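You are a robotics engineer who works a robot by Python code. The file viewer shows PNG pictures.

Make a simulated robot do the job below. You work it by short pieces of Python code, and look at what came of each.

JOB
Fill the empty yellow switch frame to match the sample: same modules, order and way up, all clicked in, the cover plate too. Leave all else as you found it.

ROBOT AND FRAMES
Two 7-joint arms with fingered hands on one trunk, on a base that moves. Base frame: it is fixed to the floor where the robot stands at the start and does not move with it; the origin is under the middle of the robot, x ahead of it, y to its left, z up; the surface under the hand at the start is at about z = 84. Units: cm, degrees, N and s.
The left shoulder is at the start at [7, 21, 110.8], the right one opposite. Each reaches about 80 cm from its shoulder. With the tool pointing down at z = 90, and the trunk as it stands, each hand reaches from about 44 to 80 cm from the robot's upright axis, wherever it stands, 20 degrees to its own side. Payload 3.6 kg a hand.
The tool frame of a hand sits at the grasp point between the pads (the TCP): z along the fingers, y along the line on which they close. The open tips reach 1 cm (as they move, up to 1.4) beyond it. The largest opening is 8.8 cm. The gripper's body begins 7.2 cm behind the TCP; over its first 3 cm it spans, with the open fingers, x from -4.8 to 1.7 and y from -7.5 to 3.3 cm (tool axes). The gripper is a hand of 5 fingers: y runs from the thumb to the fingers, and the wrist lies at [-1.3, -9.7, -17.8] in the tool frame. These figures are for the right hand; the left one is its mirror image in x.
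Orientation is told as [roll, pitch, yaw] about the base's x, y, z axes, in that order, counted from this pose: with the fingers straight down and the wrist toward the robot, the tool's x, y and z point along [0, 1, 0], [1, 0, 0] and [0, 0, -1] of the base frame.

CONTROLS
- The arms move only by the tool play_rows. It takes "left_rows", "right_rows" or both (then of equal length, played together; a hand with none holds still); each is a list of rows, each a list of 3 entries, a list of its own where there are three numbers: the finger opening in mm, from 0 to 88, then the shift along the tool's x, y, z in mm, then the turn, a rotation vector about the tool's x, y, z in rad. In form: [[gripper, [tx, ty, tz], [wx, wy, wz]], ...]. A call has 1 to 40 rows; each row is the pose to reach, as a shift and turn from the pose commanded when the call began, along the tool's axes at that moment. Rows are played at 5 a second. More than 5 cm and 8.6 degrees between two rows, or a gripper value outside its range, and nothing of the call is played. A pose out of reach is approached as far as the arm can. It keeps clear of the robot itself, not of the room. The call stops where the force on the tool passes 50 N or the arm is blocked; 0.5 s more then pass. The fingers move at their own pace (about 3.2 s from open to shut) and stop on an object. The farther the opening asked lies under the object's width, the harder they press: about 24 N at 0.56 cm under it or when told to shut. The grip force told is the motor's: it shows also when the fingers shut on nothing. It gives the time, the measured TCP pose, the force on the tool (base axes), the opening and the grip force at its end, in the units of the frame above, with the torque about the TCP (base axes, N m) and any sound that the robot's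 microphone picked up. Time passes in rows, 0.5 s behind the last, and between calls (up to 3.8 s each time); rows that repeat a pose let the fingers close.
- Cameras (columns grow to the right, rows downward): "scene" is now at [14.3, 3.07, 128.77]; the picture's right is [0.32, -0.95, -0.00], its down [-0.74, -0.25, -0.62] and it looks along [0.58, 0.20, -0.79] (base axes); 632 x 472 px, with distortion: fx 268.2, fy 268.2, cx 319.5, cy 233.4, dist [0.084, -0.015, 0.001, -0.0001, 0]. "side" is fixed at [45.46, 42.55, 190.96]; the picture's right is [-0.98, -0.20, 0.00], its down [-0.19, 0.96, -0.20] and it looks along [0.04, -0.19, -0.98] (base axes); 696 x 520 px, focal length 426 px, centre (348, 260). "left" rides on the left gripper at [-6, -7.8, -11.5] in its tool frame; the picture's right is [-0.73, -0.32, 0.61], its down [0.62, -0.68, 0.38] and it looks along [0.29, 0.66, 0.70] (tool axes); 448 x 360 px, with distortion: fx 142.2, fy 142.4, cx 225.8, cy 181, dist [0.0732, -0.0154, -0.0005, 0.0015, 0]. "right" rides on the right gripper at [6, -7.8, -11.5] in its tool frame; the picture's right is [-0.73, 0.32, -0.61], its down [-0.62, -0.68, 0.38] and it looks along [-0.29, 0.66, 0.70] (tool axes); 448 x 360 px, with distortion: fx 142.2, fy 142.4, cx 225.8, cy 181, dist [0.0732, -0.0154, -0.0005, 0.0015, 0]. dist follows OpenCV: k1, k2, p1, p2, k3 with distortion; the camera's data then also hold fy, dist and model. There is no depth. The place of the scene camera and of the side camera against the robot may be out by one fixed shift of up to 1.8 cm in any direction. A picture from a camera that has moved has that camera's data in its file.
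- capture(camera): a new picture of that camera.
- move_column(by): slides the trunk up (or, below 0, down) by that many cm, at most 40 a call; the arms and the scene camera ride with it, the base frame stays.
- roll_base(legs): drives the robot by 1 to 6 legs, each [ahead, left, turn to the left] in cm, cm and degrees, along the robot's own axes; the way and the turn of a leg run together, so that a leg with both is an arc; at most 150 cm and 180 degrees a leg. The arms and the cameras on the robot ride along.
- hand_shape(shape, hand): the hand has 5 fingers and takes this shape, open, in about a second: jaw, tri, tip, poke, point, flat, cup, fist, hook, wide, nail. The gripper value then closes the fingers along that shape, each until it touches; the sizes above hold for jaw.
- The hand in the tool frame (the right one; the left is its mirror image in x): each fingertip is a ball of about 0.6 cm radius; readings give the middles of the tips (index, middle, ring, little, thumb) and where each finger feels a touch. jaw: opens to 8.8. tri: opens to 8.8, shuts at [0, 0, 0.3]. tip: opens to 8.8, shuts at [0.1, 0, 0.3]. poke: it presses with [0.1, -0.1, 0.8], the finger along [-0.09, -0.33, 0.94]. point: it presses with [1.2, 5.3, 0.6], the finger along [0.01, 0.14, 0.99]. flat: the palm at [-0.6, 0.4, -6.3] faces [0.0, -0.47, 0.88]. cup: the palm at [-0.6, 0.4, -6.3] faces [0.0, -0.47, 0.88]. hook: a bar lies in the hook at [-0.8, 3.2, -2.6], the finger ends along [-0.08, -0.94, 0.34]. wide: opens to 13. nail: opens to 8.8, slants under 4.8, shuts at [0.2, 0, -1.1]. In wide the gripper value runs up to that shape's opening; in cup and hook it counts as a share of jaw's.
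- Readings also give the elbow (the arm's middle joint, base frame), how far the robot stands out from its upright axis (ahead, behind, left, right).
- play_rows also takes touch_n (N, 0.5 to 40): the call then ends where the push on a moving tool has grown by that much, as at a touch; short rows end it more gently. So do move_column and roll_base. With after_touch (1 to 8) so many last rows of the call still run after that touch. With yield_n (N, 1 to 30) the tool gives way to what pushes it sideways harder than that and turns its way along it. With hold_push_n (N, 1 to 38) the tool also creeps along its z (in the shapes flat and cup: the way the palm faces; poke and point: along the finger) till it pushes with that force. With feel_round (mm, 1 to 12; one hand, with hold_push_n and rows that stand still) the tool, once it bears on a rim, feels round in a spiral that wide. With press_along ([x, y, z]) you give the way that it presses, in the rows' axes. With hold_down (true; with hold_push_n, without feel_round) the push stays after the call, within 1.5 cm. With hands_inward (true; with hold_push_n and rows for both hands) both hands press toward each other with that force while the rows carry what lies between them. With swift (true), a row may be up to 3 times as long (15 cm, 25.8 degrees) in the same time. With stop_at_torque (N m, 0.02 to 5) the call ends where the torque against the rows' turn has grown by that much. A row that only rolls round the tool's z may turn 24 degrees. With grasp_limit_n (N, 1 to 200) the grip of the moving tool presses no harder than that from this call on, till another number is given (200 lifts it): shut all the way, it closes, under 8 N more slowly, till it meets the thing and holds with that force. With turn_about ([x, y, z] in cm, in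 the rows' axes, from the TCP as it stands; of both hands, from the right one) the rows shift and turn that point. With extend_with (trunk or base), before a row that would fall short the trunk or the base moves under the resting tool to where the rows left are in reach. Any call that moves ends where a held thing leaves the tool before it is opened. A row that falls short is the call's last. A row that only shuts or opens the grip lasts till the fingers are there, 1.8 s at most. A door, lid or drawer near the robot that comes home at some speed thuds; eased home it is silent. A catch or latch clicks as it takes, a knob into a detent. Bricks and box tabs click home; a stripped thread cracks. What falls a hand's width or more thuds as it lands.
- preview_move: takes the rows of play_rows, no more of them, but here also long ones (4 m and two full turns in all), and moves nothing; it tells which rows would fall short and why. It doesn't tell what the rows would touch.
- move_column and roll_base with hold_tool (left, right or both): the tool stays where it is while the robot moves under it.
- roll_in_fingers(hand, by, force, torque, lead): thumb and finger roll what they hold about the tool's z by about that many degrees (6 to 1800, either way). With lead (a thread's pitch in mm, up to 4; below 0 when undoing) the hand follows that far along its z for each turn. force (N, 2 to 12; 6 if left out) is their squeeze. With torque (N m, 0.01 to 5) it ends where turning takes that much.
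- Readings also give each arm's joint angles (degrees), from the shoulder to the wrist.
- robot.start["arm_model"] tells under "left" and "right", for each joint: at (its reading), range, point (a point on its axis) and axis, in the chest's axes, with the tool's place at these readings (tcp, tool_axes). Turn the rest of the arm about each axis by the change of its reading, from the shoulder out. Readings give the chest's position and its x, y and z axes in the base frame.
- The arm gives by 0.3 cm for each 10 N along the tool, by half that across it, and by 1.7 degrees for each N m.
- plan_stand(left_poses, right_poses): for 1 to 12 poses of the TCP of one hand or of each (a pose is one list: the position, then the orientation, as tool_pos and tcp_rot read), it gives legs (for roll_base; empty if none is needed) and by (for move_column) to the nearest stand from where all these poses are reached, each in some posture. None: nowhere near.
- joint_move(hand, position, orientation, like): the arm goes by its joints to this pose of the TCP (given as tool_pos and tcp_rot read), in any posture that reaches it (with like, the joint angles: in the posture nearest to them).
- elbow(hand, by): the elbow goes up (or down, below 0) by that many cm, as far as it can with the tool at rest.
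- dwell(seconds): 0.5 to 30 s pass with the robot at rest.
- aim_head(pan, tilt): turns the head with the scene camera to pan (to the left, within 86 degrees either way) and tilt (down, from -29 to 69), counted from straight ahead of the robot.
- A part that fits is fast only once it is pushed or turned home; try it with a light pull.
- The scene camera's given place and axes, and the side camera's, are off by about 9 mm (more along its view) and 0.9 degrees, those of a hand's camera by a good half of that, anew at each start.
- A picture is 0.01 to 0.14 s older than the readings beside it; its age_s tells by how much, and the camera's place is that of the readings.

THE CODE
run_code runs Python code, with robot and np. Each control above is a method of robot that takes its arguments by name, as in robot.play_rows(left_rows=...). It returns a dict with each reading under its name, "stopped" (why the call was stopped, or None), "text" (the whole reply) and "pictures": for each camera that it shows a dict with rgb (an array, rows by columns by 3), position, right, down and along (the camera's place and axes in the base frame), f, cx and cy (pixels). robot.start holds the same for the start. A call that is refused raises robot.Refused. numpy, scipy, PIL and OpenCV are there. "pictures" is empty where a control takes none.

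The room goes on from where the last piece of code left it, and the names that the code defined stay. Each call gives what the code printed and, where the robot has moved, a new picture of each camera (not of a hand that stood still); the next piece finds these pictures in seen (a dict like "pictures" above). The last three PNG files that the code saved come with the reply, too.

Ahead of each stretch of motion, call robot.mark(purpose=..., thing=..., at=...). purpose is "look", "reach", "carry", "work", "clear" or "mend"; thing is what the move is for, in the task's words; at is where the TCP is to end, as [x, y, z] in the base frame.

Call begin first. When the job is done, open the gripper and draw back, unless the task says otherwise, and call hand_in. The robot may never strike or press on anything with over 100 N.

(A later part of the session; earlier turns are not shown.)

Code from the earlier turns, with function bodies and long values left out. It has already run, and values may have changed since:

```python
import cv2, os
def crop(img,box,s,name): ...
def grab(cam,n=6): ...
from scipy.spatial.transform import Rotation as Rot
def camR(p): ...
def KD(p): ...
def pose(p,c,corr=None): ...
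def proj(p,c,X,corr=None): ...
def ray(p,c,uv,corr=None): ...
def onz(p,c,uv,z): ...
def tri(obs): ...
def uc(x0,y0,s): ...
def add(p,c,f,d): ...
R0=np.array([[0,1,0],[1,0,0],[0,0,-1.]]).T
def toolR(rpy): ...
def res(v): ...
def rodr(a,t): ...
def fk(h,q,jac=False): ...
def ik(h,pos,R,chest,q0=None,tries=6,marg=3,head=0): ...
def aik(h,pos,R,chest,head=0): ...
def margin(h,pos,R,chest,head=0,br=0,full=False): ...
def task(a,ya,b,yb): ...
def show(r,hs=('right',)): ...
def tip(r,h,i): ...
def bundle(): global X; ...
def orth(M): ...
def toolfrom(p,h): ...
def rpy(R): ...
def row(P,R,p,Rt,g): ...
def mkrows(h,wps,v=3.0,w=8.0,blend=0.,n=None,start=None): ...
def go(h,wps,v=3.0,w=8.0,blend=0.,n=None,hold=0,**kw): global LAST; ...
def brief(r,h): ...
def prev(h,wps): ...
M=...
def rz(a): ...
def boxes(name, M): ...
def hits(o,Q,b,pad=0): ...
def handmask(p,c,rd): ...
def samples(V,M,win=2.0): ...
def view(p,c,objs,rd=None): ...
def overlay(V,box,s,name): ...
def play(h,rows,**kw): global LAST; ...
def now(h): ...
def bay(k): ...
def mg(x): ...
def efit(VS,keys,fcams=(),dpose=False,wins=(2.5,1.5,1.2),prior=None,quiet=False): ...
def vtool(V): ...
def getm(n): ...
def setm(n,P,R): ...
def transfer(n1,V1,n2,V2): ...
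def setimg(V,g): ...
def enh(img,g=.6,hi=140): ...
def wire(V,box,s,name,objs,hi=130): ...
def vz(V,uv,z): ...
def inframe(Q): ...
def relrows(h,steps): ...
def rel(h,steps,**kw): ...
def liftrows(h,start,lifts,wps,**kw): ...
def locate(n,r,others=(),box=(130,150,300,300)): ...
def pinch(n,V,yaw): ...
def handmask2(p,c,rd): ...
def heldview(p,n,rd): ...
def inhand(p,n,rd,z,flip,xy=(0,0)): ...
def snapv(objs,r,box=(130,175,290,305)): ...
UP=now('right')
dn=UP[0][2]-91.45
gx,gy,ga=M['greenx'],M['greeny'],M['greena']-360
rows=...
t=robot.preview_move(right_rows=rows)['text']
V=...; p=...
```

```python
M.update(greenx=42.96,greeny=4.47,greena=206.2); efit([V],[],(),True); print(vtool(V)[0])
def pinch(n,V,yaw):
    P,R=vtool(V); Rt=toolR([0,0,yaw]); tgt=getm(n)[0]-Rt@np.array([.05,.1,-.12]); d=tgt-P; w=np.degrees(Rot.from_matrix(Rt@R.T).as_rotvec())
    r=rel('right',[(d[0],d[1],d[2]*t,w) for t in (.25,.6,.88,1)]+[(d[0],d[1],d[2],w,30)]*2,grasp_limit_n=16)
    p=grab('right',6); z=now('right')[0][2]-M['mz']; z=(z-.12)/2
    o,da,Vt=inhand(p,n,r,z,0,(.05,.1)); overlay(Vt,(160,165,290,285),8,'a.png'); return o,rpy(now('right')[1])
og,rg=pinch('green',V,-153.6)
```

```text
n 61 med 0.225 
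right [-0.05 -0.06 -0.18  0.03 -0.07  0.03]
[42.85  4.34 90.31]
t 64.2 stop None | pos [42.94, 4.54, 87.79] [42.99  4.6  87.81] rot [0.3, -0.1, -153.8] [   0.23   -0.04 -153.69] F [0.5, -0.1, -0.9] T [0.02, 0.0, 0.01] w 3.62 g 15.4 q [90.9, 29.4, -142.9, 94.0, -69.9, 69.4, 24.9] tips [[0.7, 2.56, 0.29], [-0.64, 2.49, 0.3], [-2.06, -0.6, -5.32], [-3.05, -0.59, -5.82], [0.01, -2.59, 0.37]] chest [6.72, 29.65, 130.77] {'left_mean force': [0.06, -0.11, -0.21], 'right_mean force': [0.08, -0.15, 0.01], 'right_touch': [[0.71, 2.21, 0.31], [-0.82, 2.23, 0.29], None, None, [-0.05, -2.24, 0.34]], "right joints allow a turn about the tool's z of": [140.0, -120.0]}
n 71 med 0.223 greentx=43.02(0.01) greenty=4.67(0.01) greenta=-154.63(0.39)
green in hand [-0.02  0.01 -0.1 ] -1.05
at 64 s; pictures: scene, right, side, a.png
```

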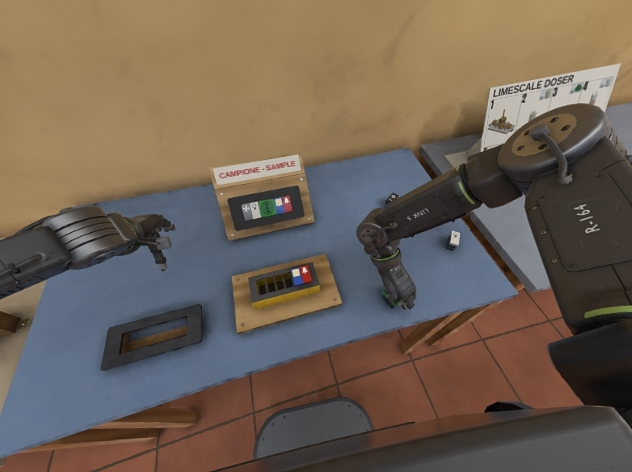

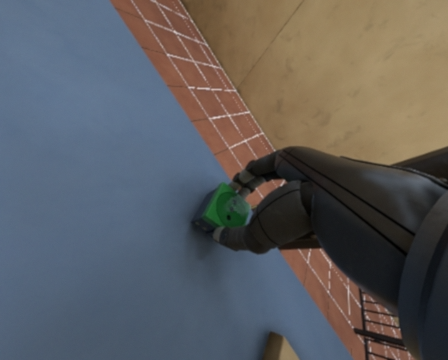

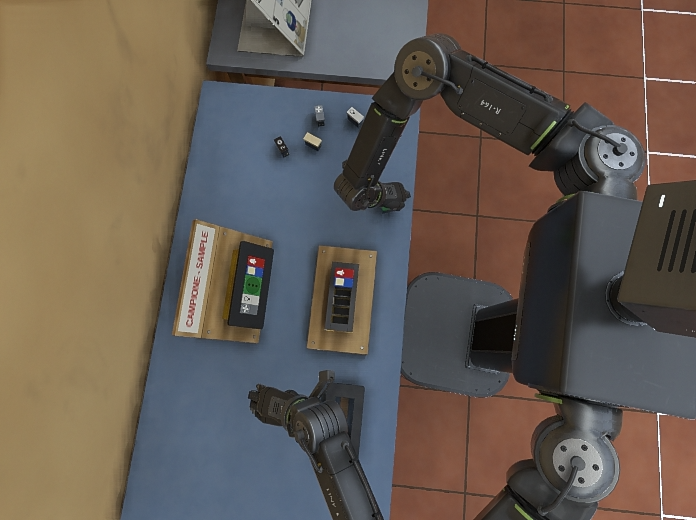

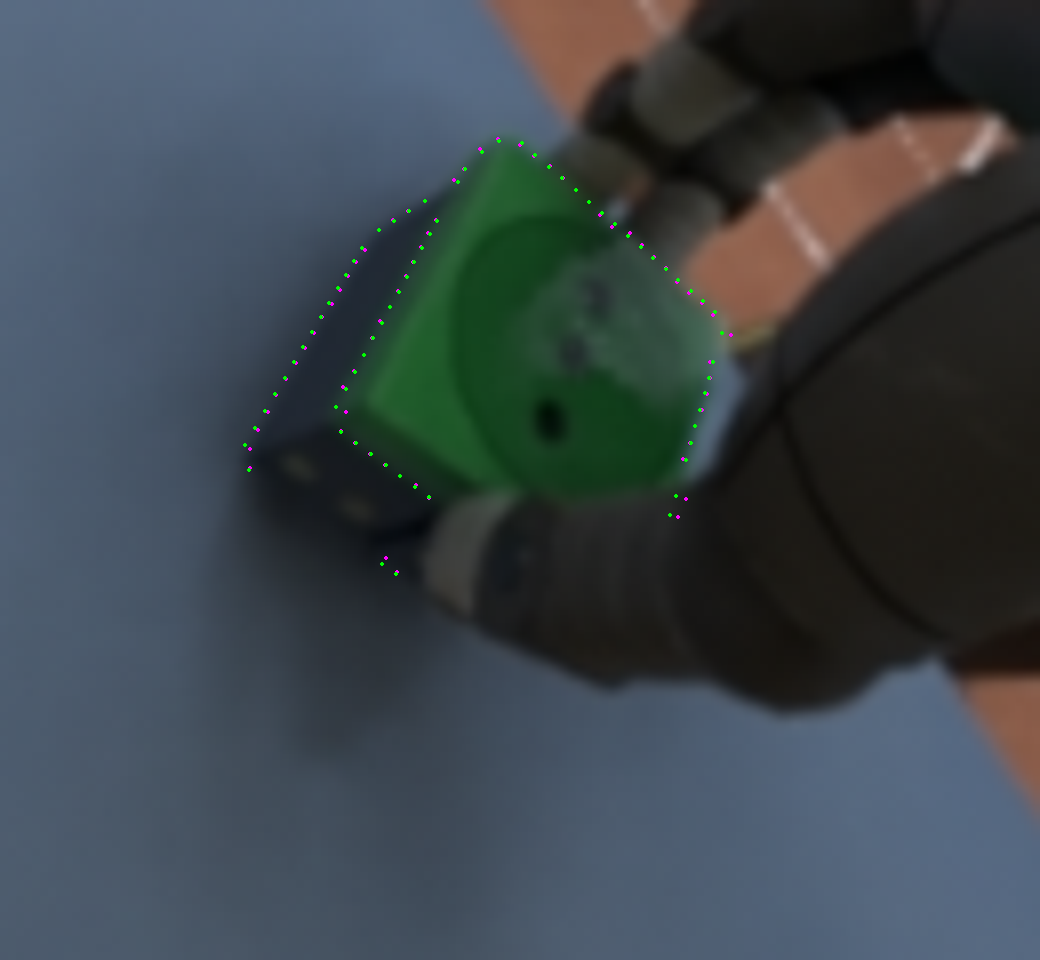

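```python
b=bay(3.5)
W=[[43,4.6,90.5,0,0,-153,30],[45.5,15,96.2,0,0,-100,30],[48.5,27,96.2,0,0,-35,30],[b[0],b[1],95.7,0,0,6,30]]
rows=mkrows('right',W,blend=2.5); t=robot.preview_move(right_rows=rows)['text']; print(len(rows),t)
setm('bluei',np.r_[bay(5),91.6],rz(M['fa'])); M['rediz']=91.6
def hover(n,k,r,o0,placed):
    p=grab('right',8); o,da,Vt=inhand(p,n,r,o0[2],0,o0[:2])
    V=view(p,'right',['frame']+placed,r); Q=np.vstack([cc+(np.array([[i,j,l] for i in(-1,1) for j in(-1,1) for l in(-1,1)])*(h+.25))@R.T for cc,R,h,_ in boxes(n+'t',M)])
    cv2.fillPoly(V['mask'],[cv2.convexHull(proj(p,'right',Q).round().astype(np.int32))],1)
    efit([V],[],(),True,wins=(5,3.5,2,1.2)); P,R=vtool(V); d=bay(k)-(P+R@o)[:2]
    print('tool',P,rpy(R),'module',P+R@o,'bottom',P+R@(o+[0,0,3.7]),'bay',bay(k),'need',d,'yaw',M['fa']-rpy(R)[2]-da)
    overlay(Vt,(160,175,290,305),7,'a.png'); overlay(V,(20,110,330,345),3.5,'b.png'); setm(n+'h',P+R@o,R@R0.T@rz(da)); wire(V,(130,150,290,290),7,'c.png',['frame',n+'h']); return V,o
if t.startswith('every'):
    robot.mark(purpose='carry',thing='green socket module',at=[b[0],b[1],92])
    r=play('right',rows); Vh3,o=hover('green',3.5,r,og,['redi','bluei'])
```

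```text
24 every row is in reach
right fingertips at the last pose, as now bent (base frame): [[52.2, 32.3, 95.5], [52.4, 30.9, 95.5], [49.4, 29.1, 101.1], [49.5, 28.2, 101.6], [47.2, 31.0, 95.5]]
t 69.5 stop None | pos [49.84, 31.21, 95.86] [49.82 31.34 95.78] rot [0.4, 0.2, 6.0] [0.4  0.25 6.01] F [-0.3, -0.5, -0.5] T [0.0, -0.02, 0.0] w 3.58 g 16.4 q [95.8, 8.1, -130.0, 113.5, -141.9, 66.3, -57.0] tips [[0.69, 2.58, 0.22], [-0.64, 2.49, 0.3], [-2.14, -0.32, -5.5], [-3.08, -0.46, -5.88], [-0.03, -2.57, 0.18]] chest [6.67, 29.67, 130.98] {'right_touch': [[0.76, 2.24, 0.3], [-0.71, 2.2, 0.31], None, None, [-0.02, -2.22, 0.19]], "right joints allow a turn about the tool's z of": [120.0, -80.0]}
n 76 med 0.18 greentx=49.84(0.01) greenty=31.49(0.01) greenta=4.48(0.31)
green in hand [ 0.01  0.04 -0.1 ] -1.55
n 180 med 0.117 
right [ 0.01 -0.01  0.02 -0.01  0.1  -0.1 ]
tool [49.83 31.45 95.72] [0.26 0.28 6.05] module [49.87 31.46 95.82] bottom [49.85 31.48 92.12] bay [49.83 31.35] need [-0.05 -0.12] yaw 0.8849114652295498
at 69 s; pictures: scene, right, side, a.png, b.png, c.png
```

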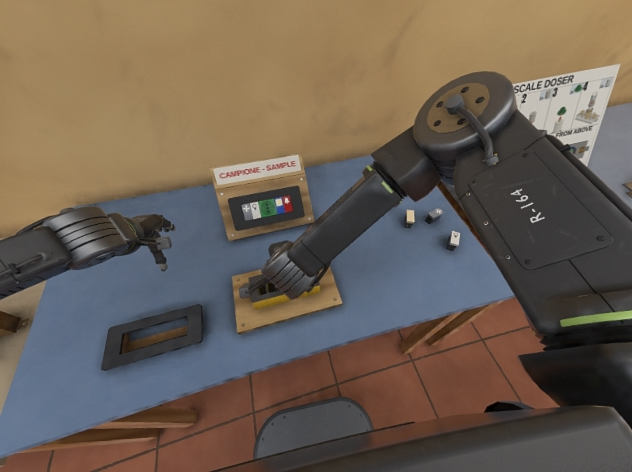

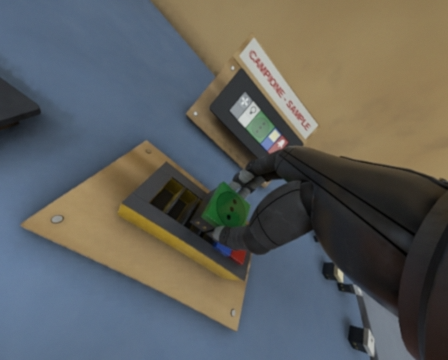

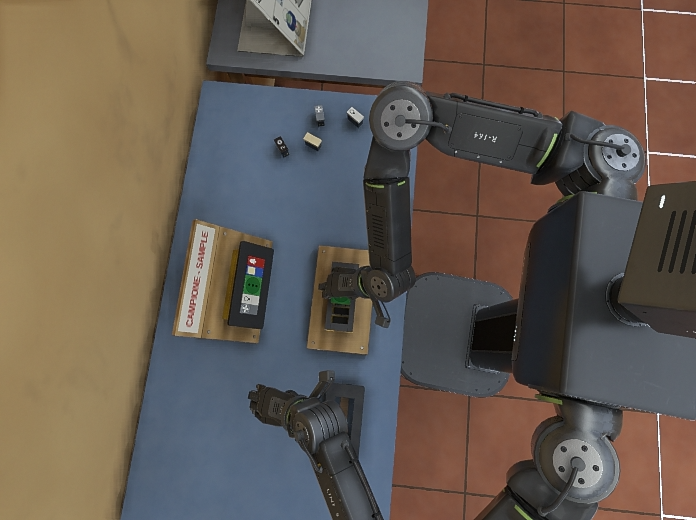

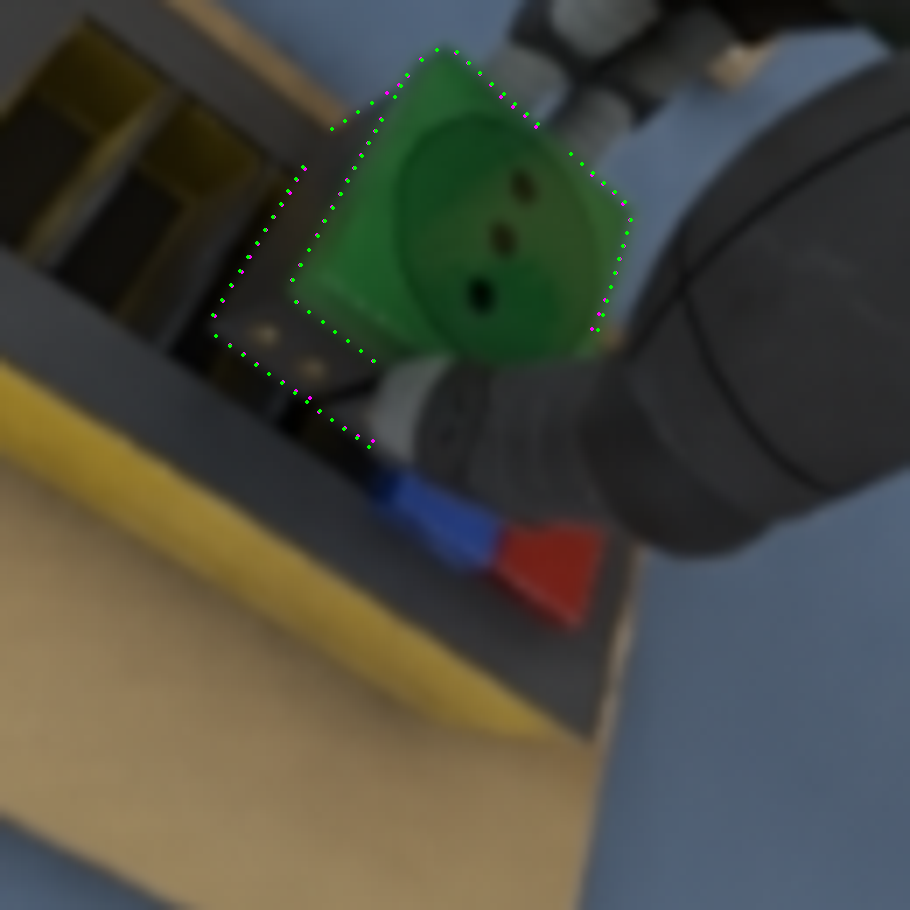

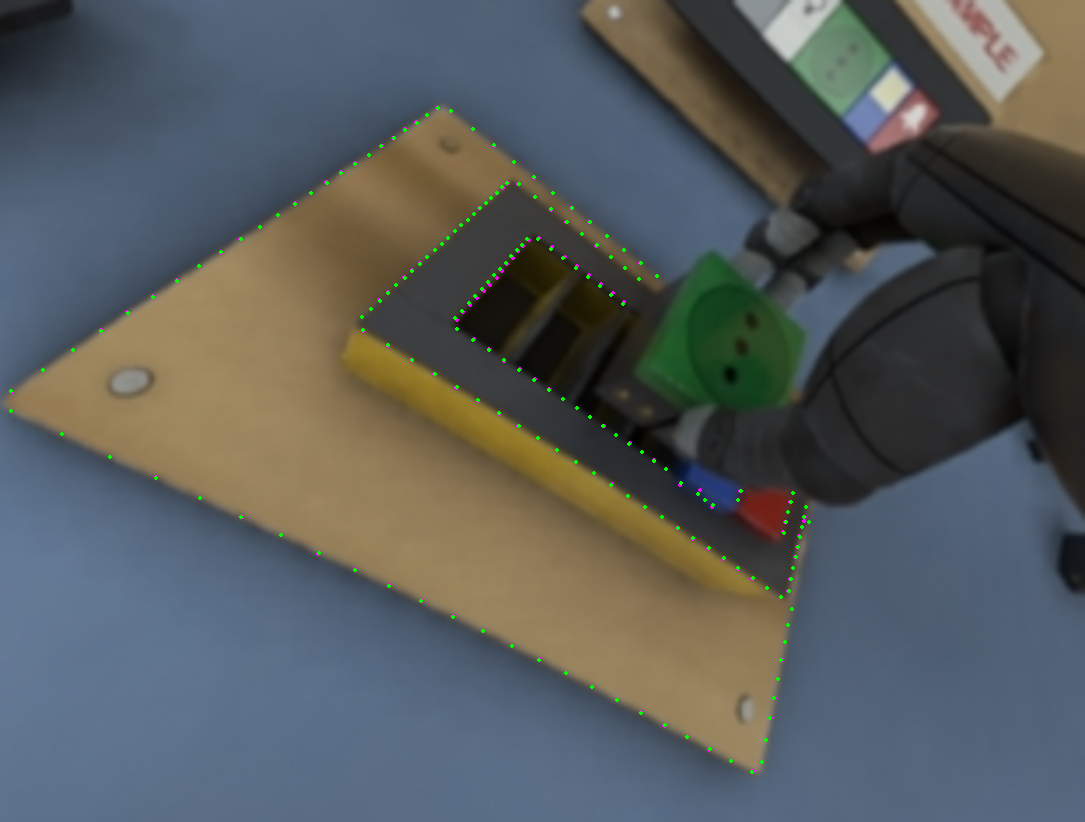

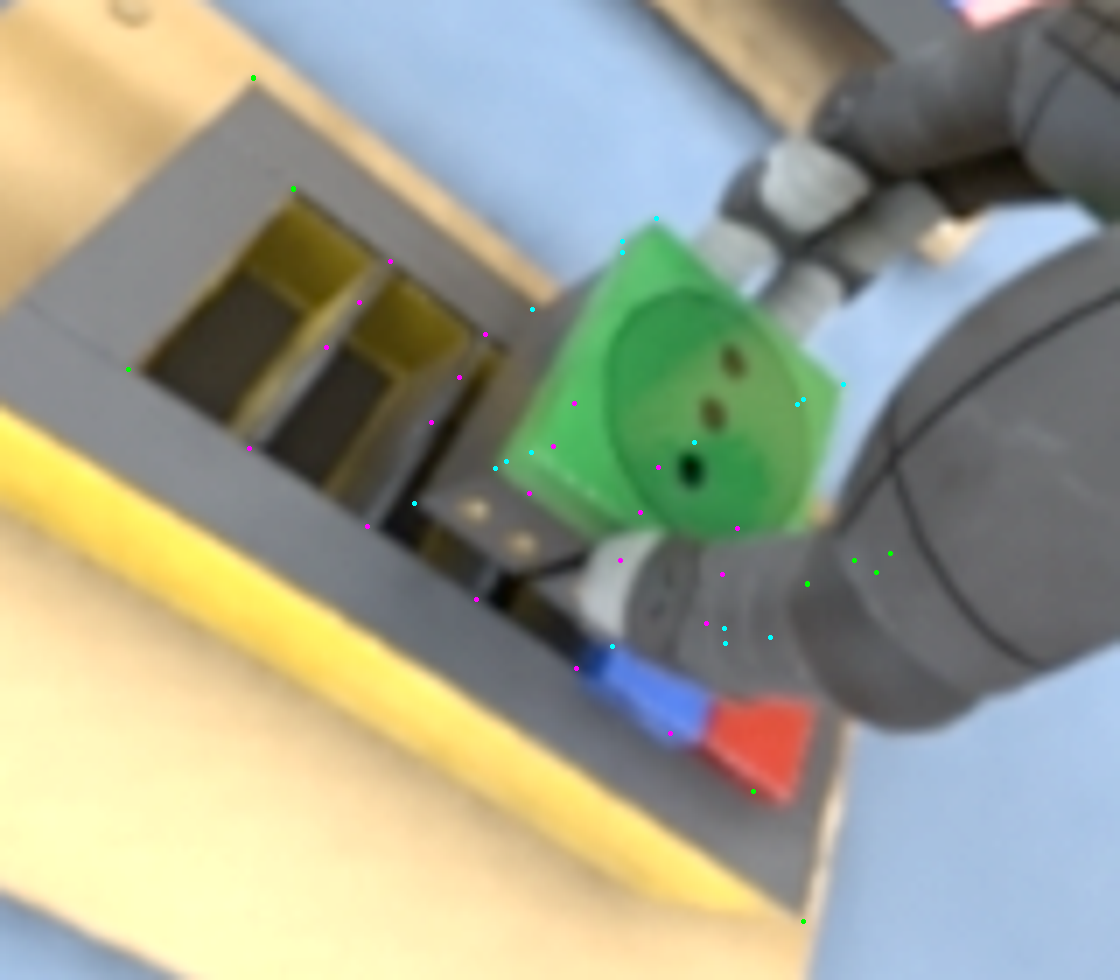

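```python
r=rel('right',[(-.03,-.13,-z,.7) for z in (.4,.9,1.3,1.6,1.9,2.3,2.7,3.1,3.5,3.8,4.0)],touch_n=11)
p=grab('right'); crop(enh(p['rgb'],.8,130),(130,165,290,305),7,'a.png')
```

```text
t 72.5 stop stopped in row 11 (right hand): the force on the tool changed by as much as was asked; the commanded pose now lies on the row's line, as far along as the tool got | pos [49.82, 31.27, 92.47] [49.85 31.34 92.49] rot [0.5, 0.4, 6.4] [0.47 0.36 6.44] F [-1.7, 1.1, 1.4] T [0.05, 0.02, 0.01] w 3.69 g 15.7 q [85.8, 11.5, -126.2, 109.5, -148.3, 68.6, -62.6] tips [[0.66, 2.45, 0.3], [-0.78, 2.51, 0.32], [-2.14, -0.32, -5.5], [-3.08, -0.46, -5.88], [-0.03, -2.57, 0.18]] chest [6.56, 29.71, 130.9] {'right_touch': [[0.72, 2.27, 0.31], [-0.77, 2.19, 0.31], None, None, [0.04, -2.17, 0.24]], "right joints allow a turn about the tool's z of": [120.0, -80.0], 'stopped in row 11 (right hand)': "the force on the tool changed by as much as was asked; the commanded pose now lies on the row's line, as far along as the tool got"}
at 72 s; pictures: scene, right, side, a.png
```

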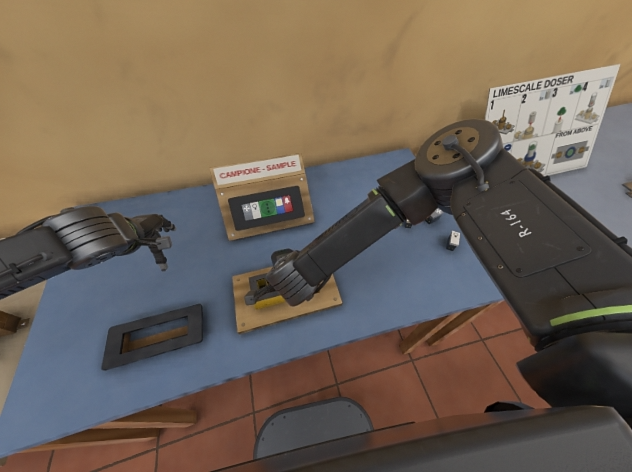

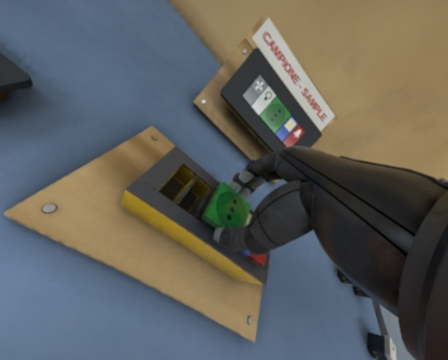

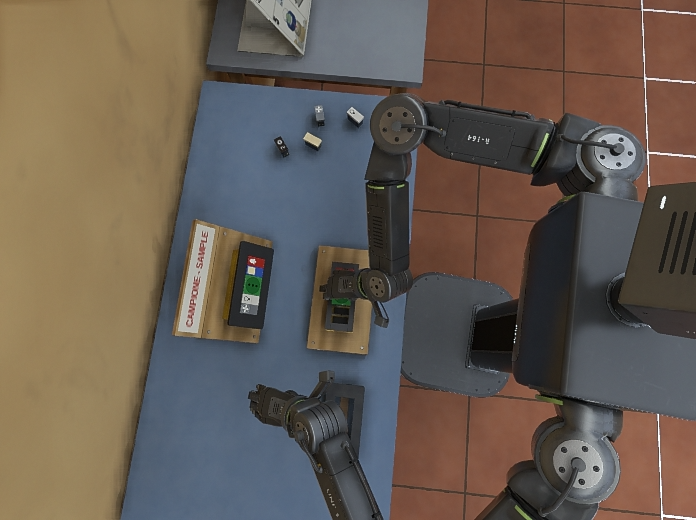

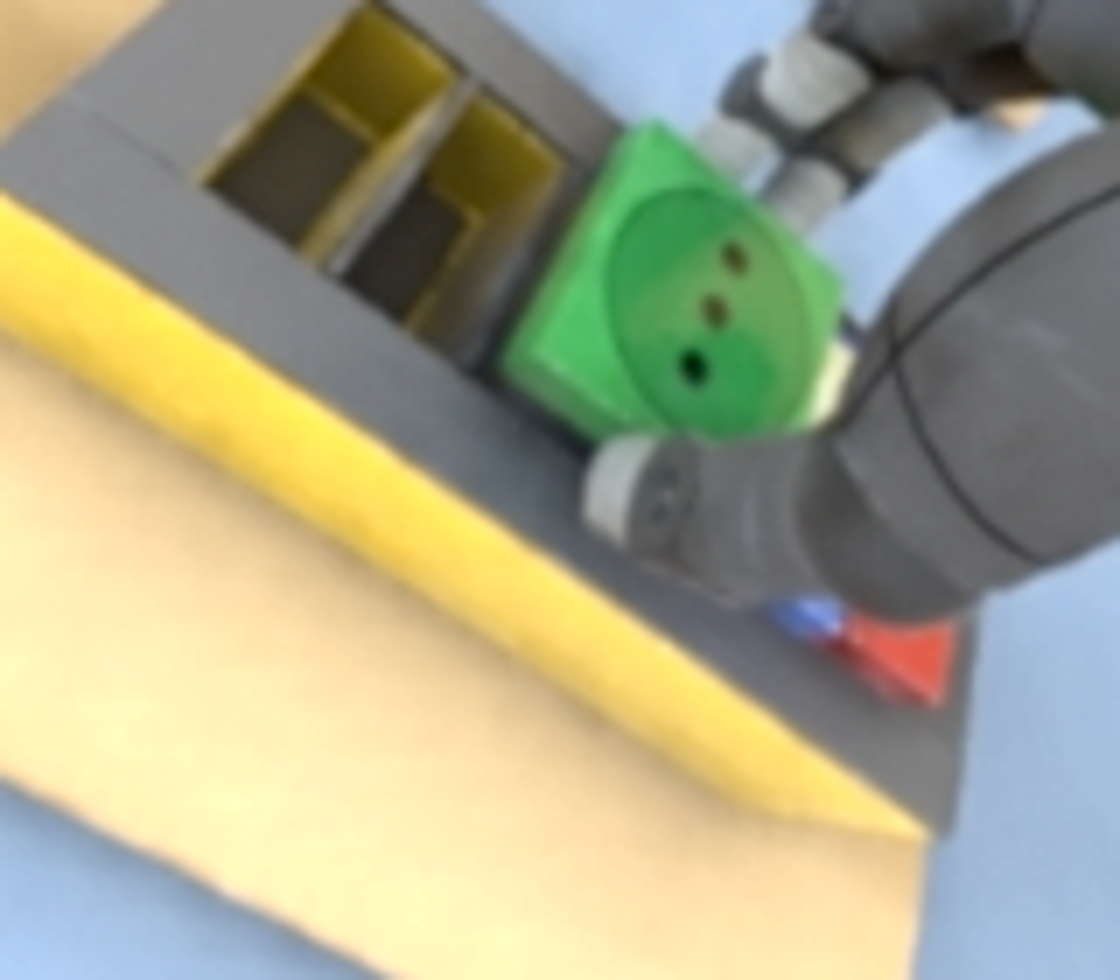

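```python
robot.mark(purpose='work',thing='green socket module',at=[49.8,31.35,92.4])
r=rel('right',[(-.05,.04,-z) for z in (.3,.55,.8)],touch_n=16)
```

```text
t 73.5 stop None | pos [49.85, 31.32, 91.87] [49.85 31.36 91.93] rot [0.4, 0.1, 6.5] [0.4  0.12 6.53] F [-0.5, 1.2, 8.1] T [-0.03, 0.03, -0.03] w 3.71 g 16.0 q [85.0, 11.1, -126.5, 108.6, -149.1, 68.4, -62.4] tips [[0.66, 2.45, 0.3], [-0.8, 2.58, 0.18], [-2.14, -0.32, -5.5], [-3.08, -0.46, -5.88], [-0.03, -2.57, 0.18]] chest [6.56, 29.7, 130.96] {'right_touch': [[0.65, 2.2, 0.32], [-0.8, 2.28, 0.21], None, None, [0.0, -2.18, 0.17]], "right joints allow a turn about the tool's z of": [120.0, -80.0]}
at 74 s; pictures: scene, right, side
```

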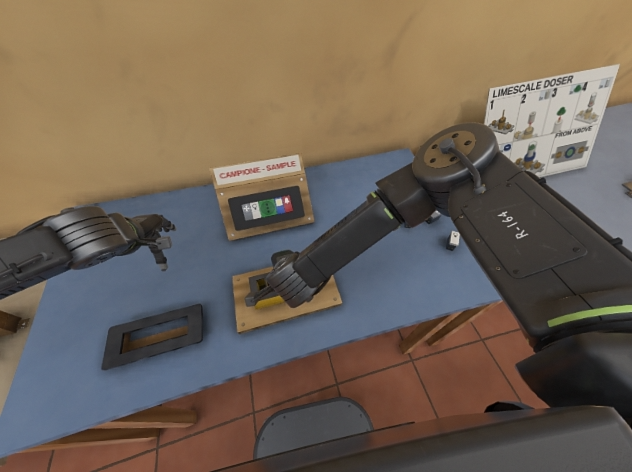

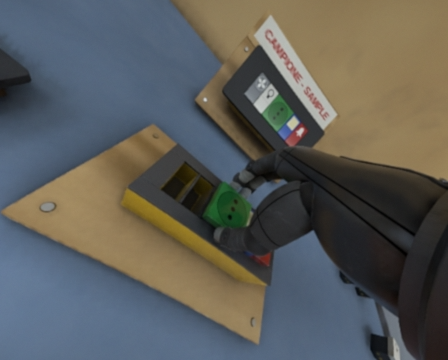

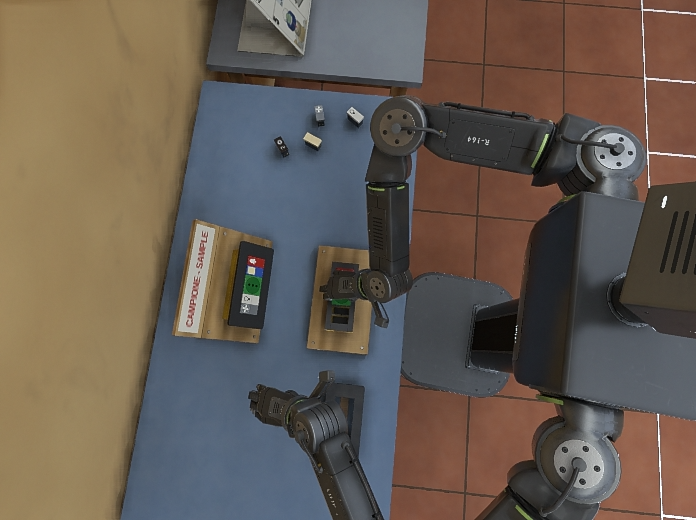

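```python
def presshome(dx=0,dy=0,zc=91.45):
    global UP,dn
    r=rel('right',[(0,0,.2,0,52),(0,0,.2,0,52),(0,0,1.0,0,52),(dx,dy,1.8,0,52),(dx,dy,1.8,0,0)])
    UP=now('right'); dn=UP[0][2]-zc
    r=rel('right',[(0,0,-z) for z in np.linspace(.4,dn,7)],touch_n=34)
    p=grab('right'); crop(enh(p['rgb'],.8,130),(130,165,290,305),7,'a.png'); return r
r=presshome()
```

```text
t 77.5 stop None | pos [49.7, 31.06, 93.3] [49.72 31.14 93.25] rot [0.4, 0.2, 6.6] [0.37 0.25 6.58] F [-1.0, 0.1, 0.3] T [0.01, 0.02, -0.01] w 0.0 g 2.9 q [86.9, 11.9, -125.7, 111.0, -147.5, 69.4, -62.7] tips [[0.71, 0.09, 0.36], [-0.75, 0.12, 0.3], [-2.11, -0.62, -4.79], [-3.11, -0.71, -5.3], [0.01, -0.41, 0.17]] chest [6.63, 29.69, 130.87] {"right joints allow a turn about the tool's z of": [120.0, -80.0]}
t 79.3 stop None | pos [49.73, 31.42, 92.54] [49.73 31.55 92.51] rot [0.7, -0.1, 6.6] [ 0.71 -0.13  6.65] F [-0.4, 1.4, 23.9] T [0.12, 0.0, 0.0] w 0.0 g 16.2 q [85.4, 11.4, -126.1, 109.1, -149.0, 68.4, -62.5] tips [[0.39, 0.0, 0.32], [-0.83, -0.09, 0.21], [-2.14, -0.4, -5.47], [-3.12, -0.47, -5.9], [-0.1, -0.17, 0.09]] chest [6.38, 29.71, 130.88] {"right joints allow a turn about the tool's z of": [120.0, -80.0], 'heard': 'snap'}
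at 79 s; pictures: scene, right, side, a.png
```

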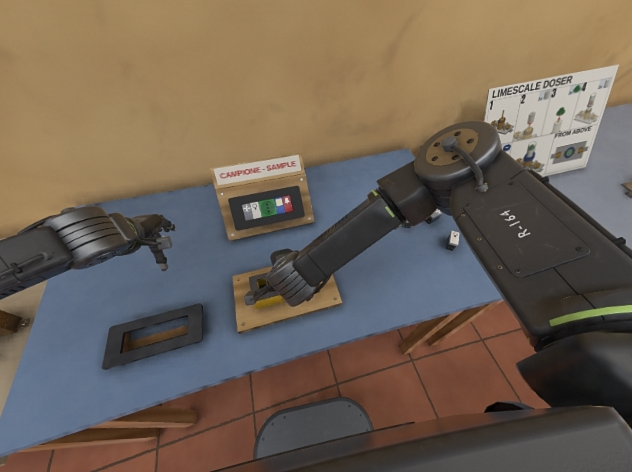

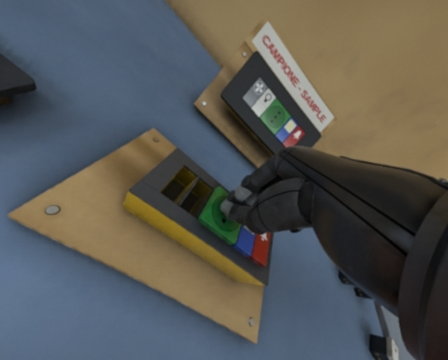

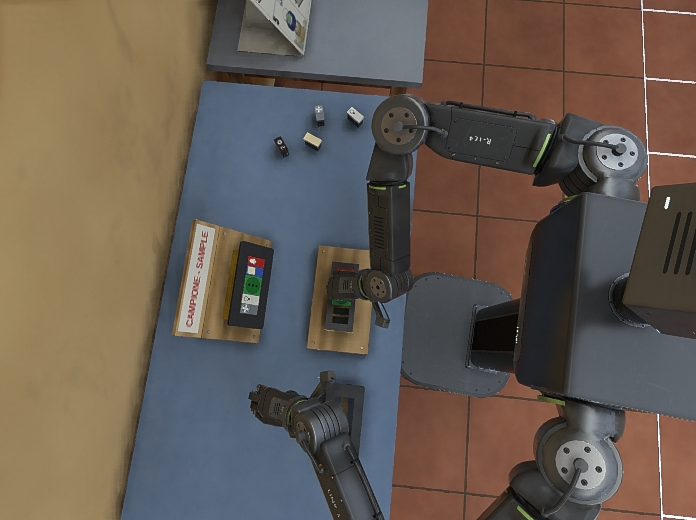

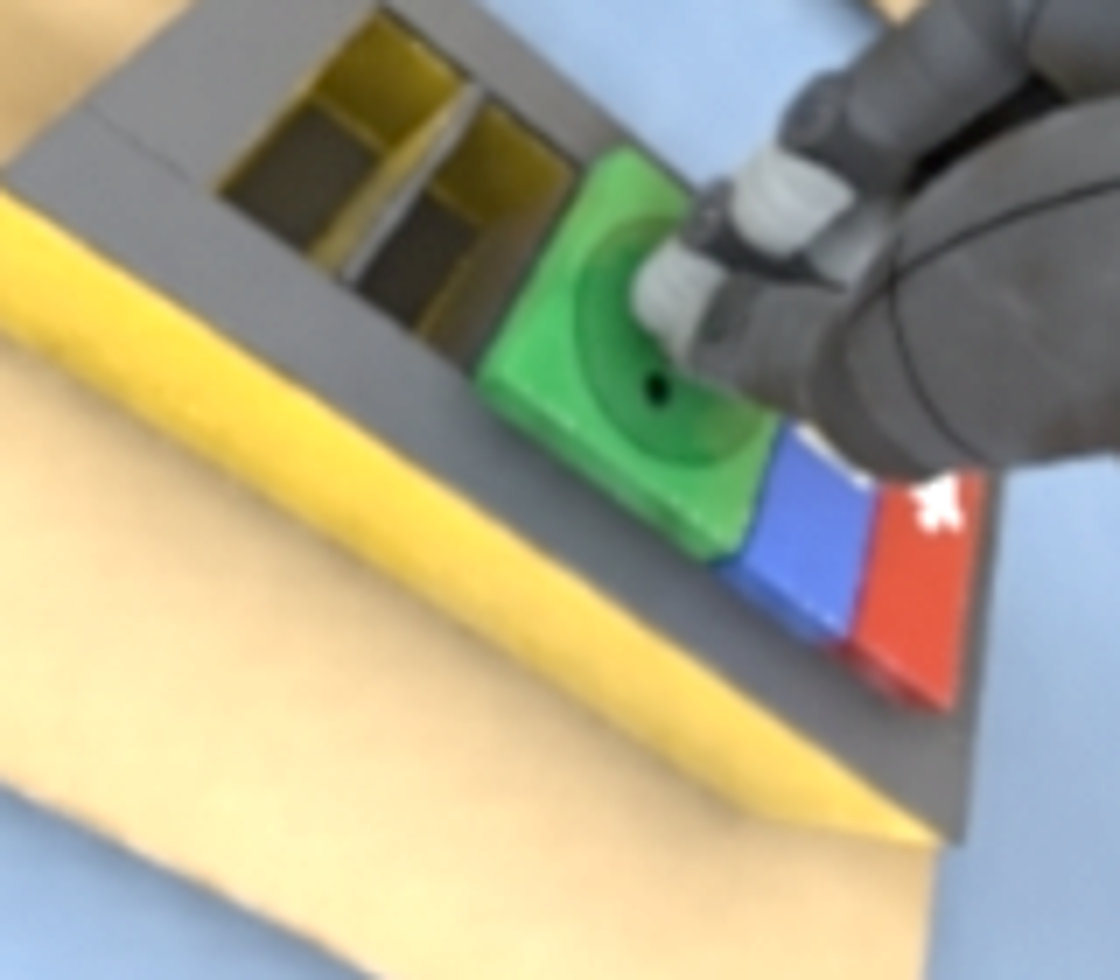

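```python
wx,wy,wa=M['whitex'],M['whitey'],M['whitea']
rows=liftrows('right',(UP[0]-[0,0,dn],UP[1]),[1.2,2.6],[[51.5,18,94.5,0,0,-4,56],[55.3,-11,92.5,0,0,-27,56],[wx,wy,90.3,0,0,wa,56]],v=4,blend=2.5)
t=robot.preview_move(right_rows=rows)['text']; print(len(rows),t)
if t.startswith('every'):
    robot.mark(purpose='reach',thing='white lamp switch module',at=[wx,wy,87.8])
    r=play('right',rows); V=locate('white',r)
    p=grab('scene'); crop(p['rgb'],(235,245,345,325),10,'b.png')
```

```text
17 every row is in reach
right fingertips at the last pose, as now bent (base frame): [[56.6, -17.0, 90.1], [55.8, -18.1, 90.2], [54.8, -19.0, 95.9], [54.2, -19.8, 96.3], [56.1, -17.4, 90.3]]
t 83.9 stop None | pos [56.27, -17.46, 90.4] [ 56.24 -17.38  90.34] rot [0.3, -0.3, -31.2] [  0.31  -0.22 -31.16] F [-0.4, -0.3, 0.9] T [-0.01, 0.01, 0.03] w 5.76 g 0.0 q [78.9, 70.6, -119.8, 90.7, -147.9, 38.2, -86.3] tips [[0.77, 3.38, 0.44], [-0.71, 3.37, 0.37], [-2.09, -0.6, -4.66], [-3.11, -0.73, -5.17], [-0.03, -3.5, 0.31]] chest [6.66, 29.55, 130.94] {"right joints allow a turn about the tool's z of": [110.0, -30.0]}
n 51 med 0.257 whitex=56.00(0.01) whitey=-17.49(0.01) whitea=-31.91(0.52)
was [ 56.11 -17.52 -31.19] tool [ 56.21 -17.31  90.29] [  0.33  -0.15 -31.11]
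at 84 s; pictures: scene, right, side, a.png, b.png
```

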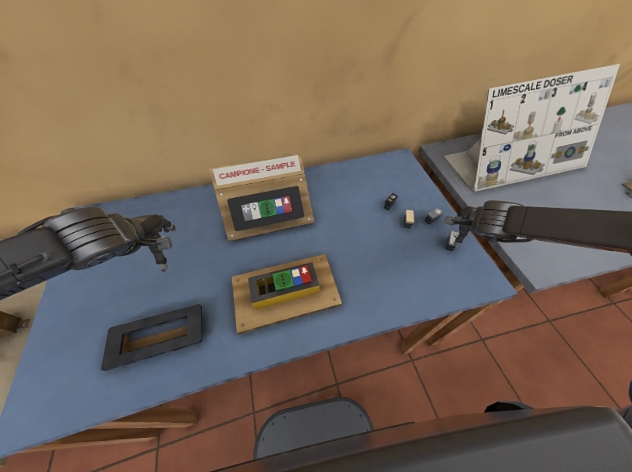

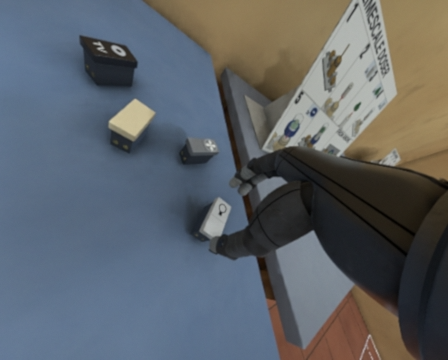

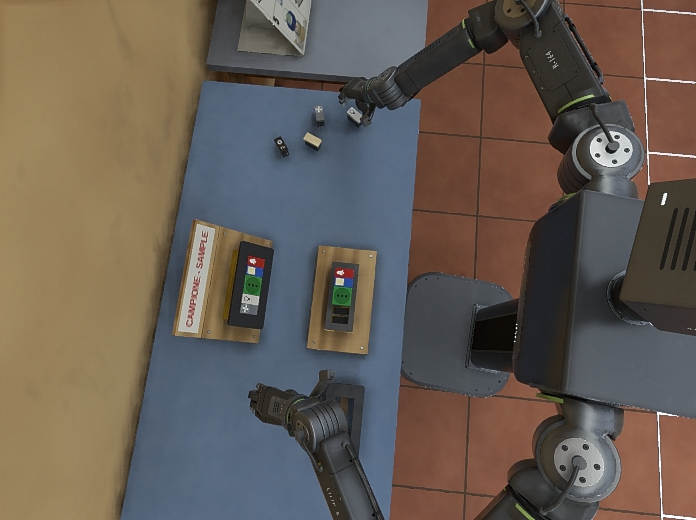

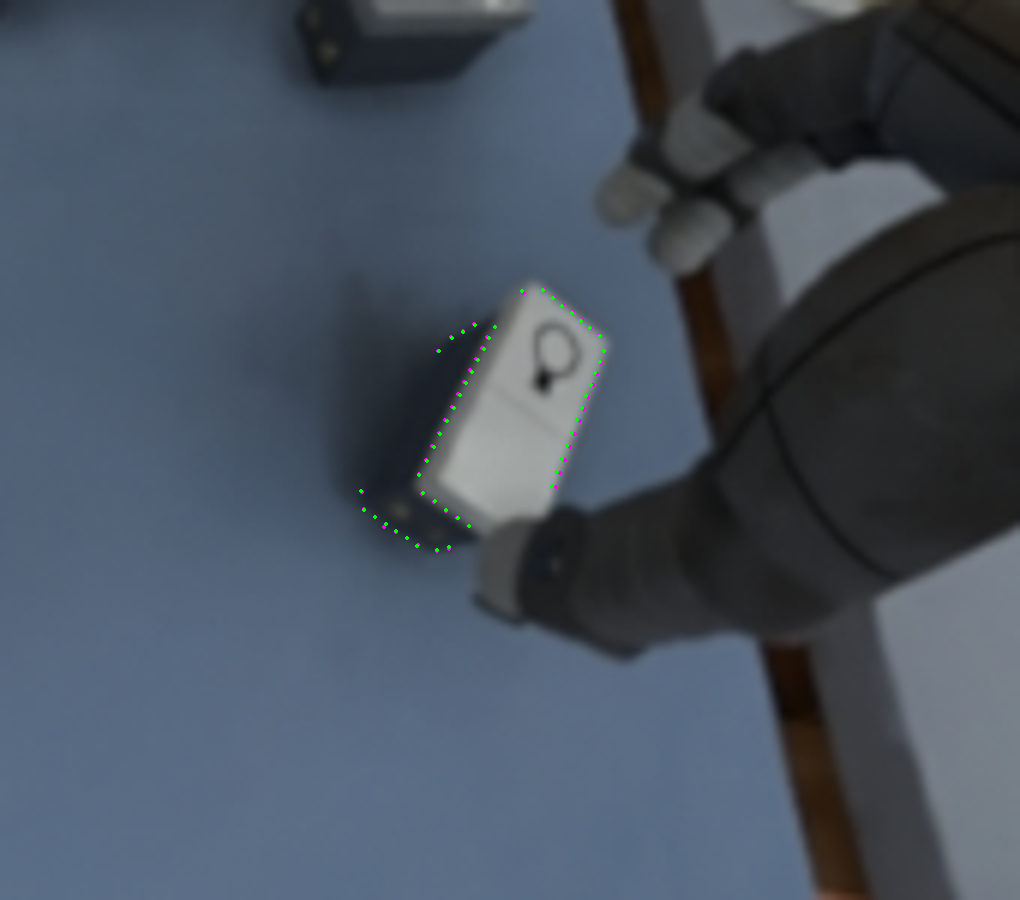

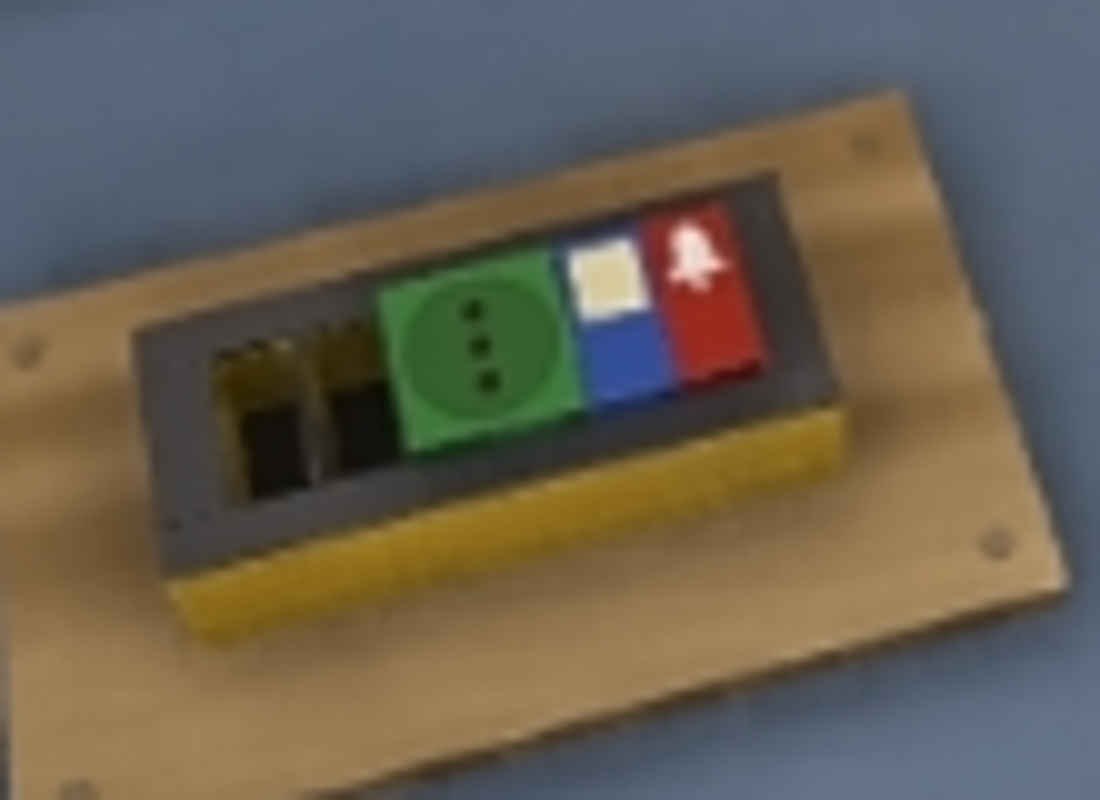

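```python
ow,rw=pinch('white',V,-31.2)
```

```text
t 86.7 stop None | pos [55.94, -17.51, 87.73] [ 55.98 -17.51  87.74] rot [-0.3, 0.1, -31.1] [ -0.32   0.08 -31.04] F [0.1, -0.4, -0.1] T [0.0, 0.01, -0.01] w 3.58 g 16.0 q [74.9, 67.9, -119.5, 87.0, -150.5, 36.3, -82.9] tips [[0.85, 2.47, 0.28], [-0.84, 2.31, 0.31], [-2.01, -0.6, -5.24], [-3.09, -0.59, -5.65], [-0.04, -2.64, 0.29]] chest [6.66, 29.55, 130.94] {'left_mean force': [0.32, 0.08, -0.01], 'right_mean force': [-0.19, -0.07, 0.32], 'right_touch': [[0.8, 2.04, 0.28], [-0.77, 1.98, 0.31], None, None, [0.01, -2.38, 0.38]], "right joints allow a turn about the tool's z of": [110.0, -60.0]}
n 60 med 0.214 whitetx=55.95(0.01) whitety=-17.47(0.01) whiteta=-32.57(0.41)
white in hand [-0.   -0.08 -0.13] -1.58
at 87 s; pictures: scene, right, side, a.png
```

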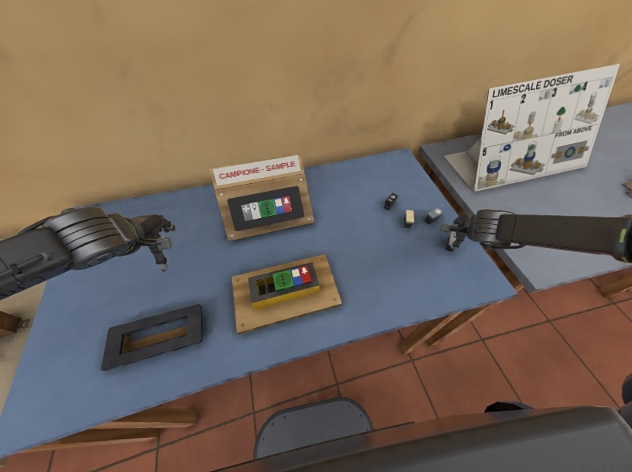

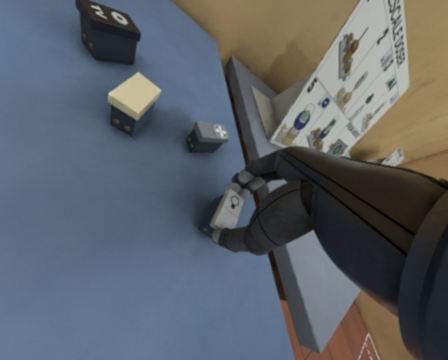

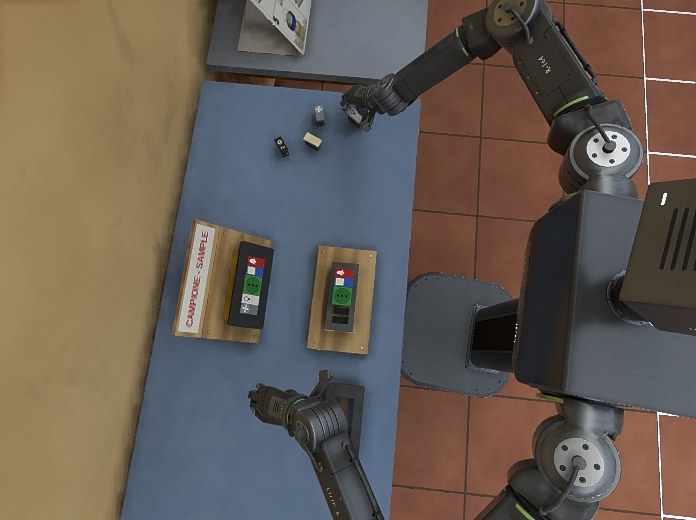

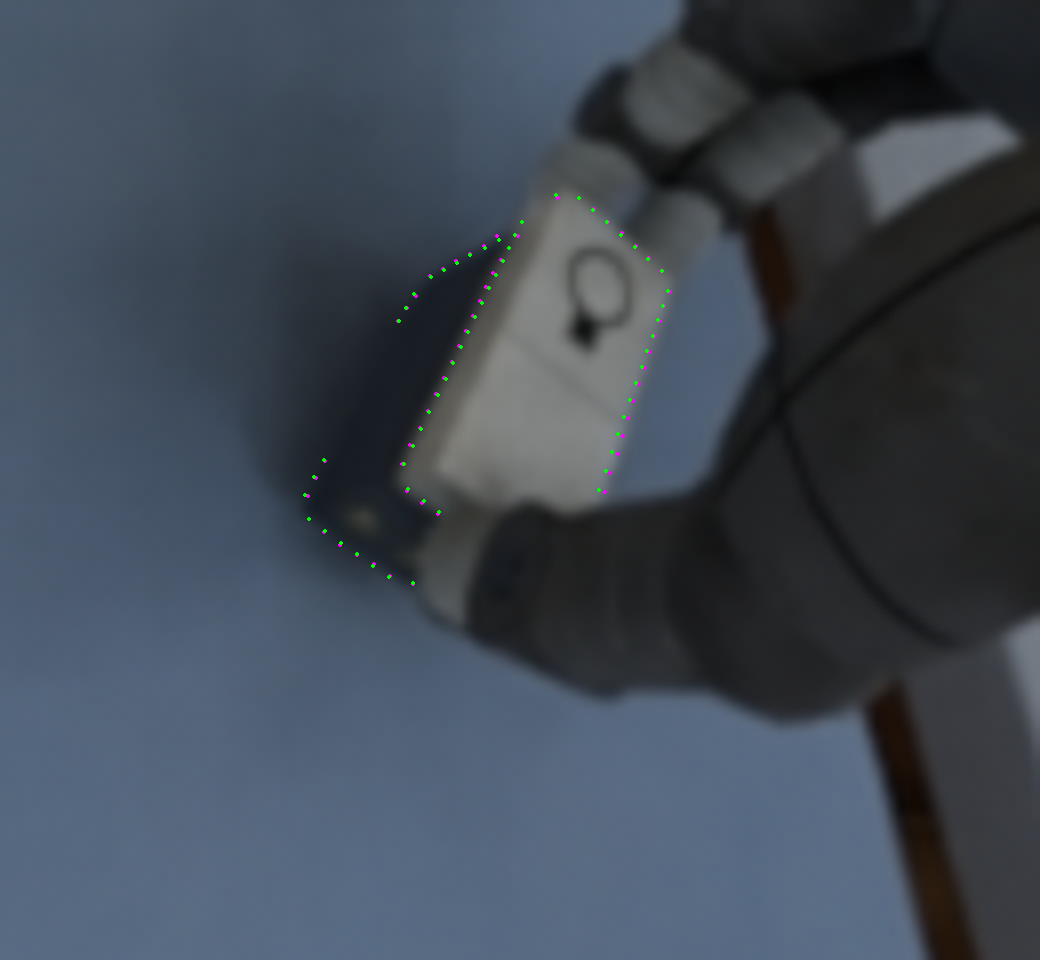

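```python
b=bay(2); setm('greeni',np.r_[bay(3.5),91.6],rz(M['fa']))
W=[[56,-17.4,90.5,0,0,-31,30],[52.5,10,96.6,0,0,-10,30],[50,30,96.3,0,0,4,30],[b[0]+.1,b[1],95.7,0,0,6.3,30]]
rows=mkrows('right',W,v=3.8,blend=2.5); t=robot.preview_move(right_rows=rows)['text']; print(len(rows),t)
if t.startswith('every'):
    robot.mark(purpose='carry',thing='white lamp switch module',at=[b[0],b[1],92])
    r=play('right',rows); Vh4,o=hover('white',2,r,ow,['redi','bluei','greeni'])
```

```text
18 every row is in reach
right fingertips at the last pose, as now bent (base frame): [[52.0, 35.6, 95.5], [52.1, 34.0, 95.5], [49.3, 32.4, 101.0], [49.4, 31.4, 101.5], [47.0, 34.2, 95.5]]
t 91.6 stop None | pos [49.65, 34.51, 95.8] [49.67 34.52 95.78] rot [0.2, -0.3, 6.0] [ 0.16 -0.24  5.99] F [-0.5, 0.3, 0.3] T [-0.03, -0.02, -0.01] w 3.53 g 16.3 q [87.7, 7.5, -121.2, 109.3, -142.5, 73.1, -64.4] tips [[0.85, 2.47, 0.28], [-0.84, 2.31, 0.31], [-2.12, -0.38, -5.44], [-3.16, -0.34, -5.93], [-0.15, -2.63, 0.23]] chest [6.71, 29.67, 130.96] {'right_touch': [[0.84, 2.0, 0.25], [-0.79, 1.97, 0.29], None, None, [-0.06, -2.39, 0.29]], "right joints allow a turn about the tool's z of": [80.0, -90.0]}
n 67 med 0.196 whitetx=49.62(0.01) whitety=34.47(0.01) whiteta=5.30(0.38)
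white in hand [-0.04 -0.08 -0.13] -0.67
n 183 med 0.118 
right [-0.12 -0.03 -0.02  0.06 -0.01 -0.15]
tool [49.67 34.64 95.72] [ 0.04 -0.18  6.13] module [49.59 34.59 95.85] bottom [49.6  34.6  92.15] bay [49.52 34.63] need [-0.07  0.04] yaw -0.06983385167706224
at 92 s; pictures: scene, right, side, a.png, b.png, c.png
```

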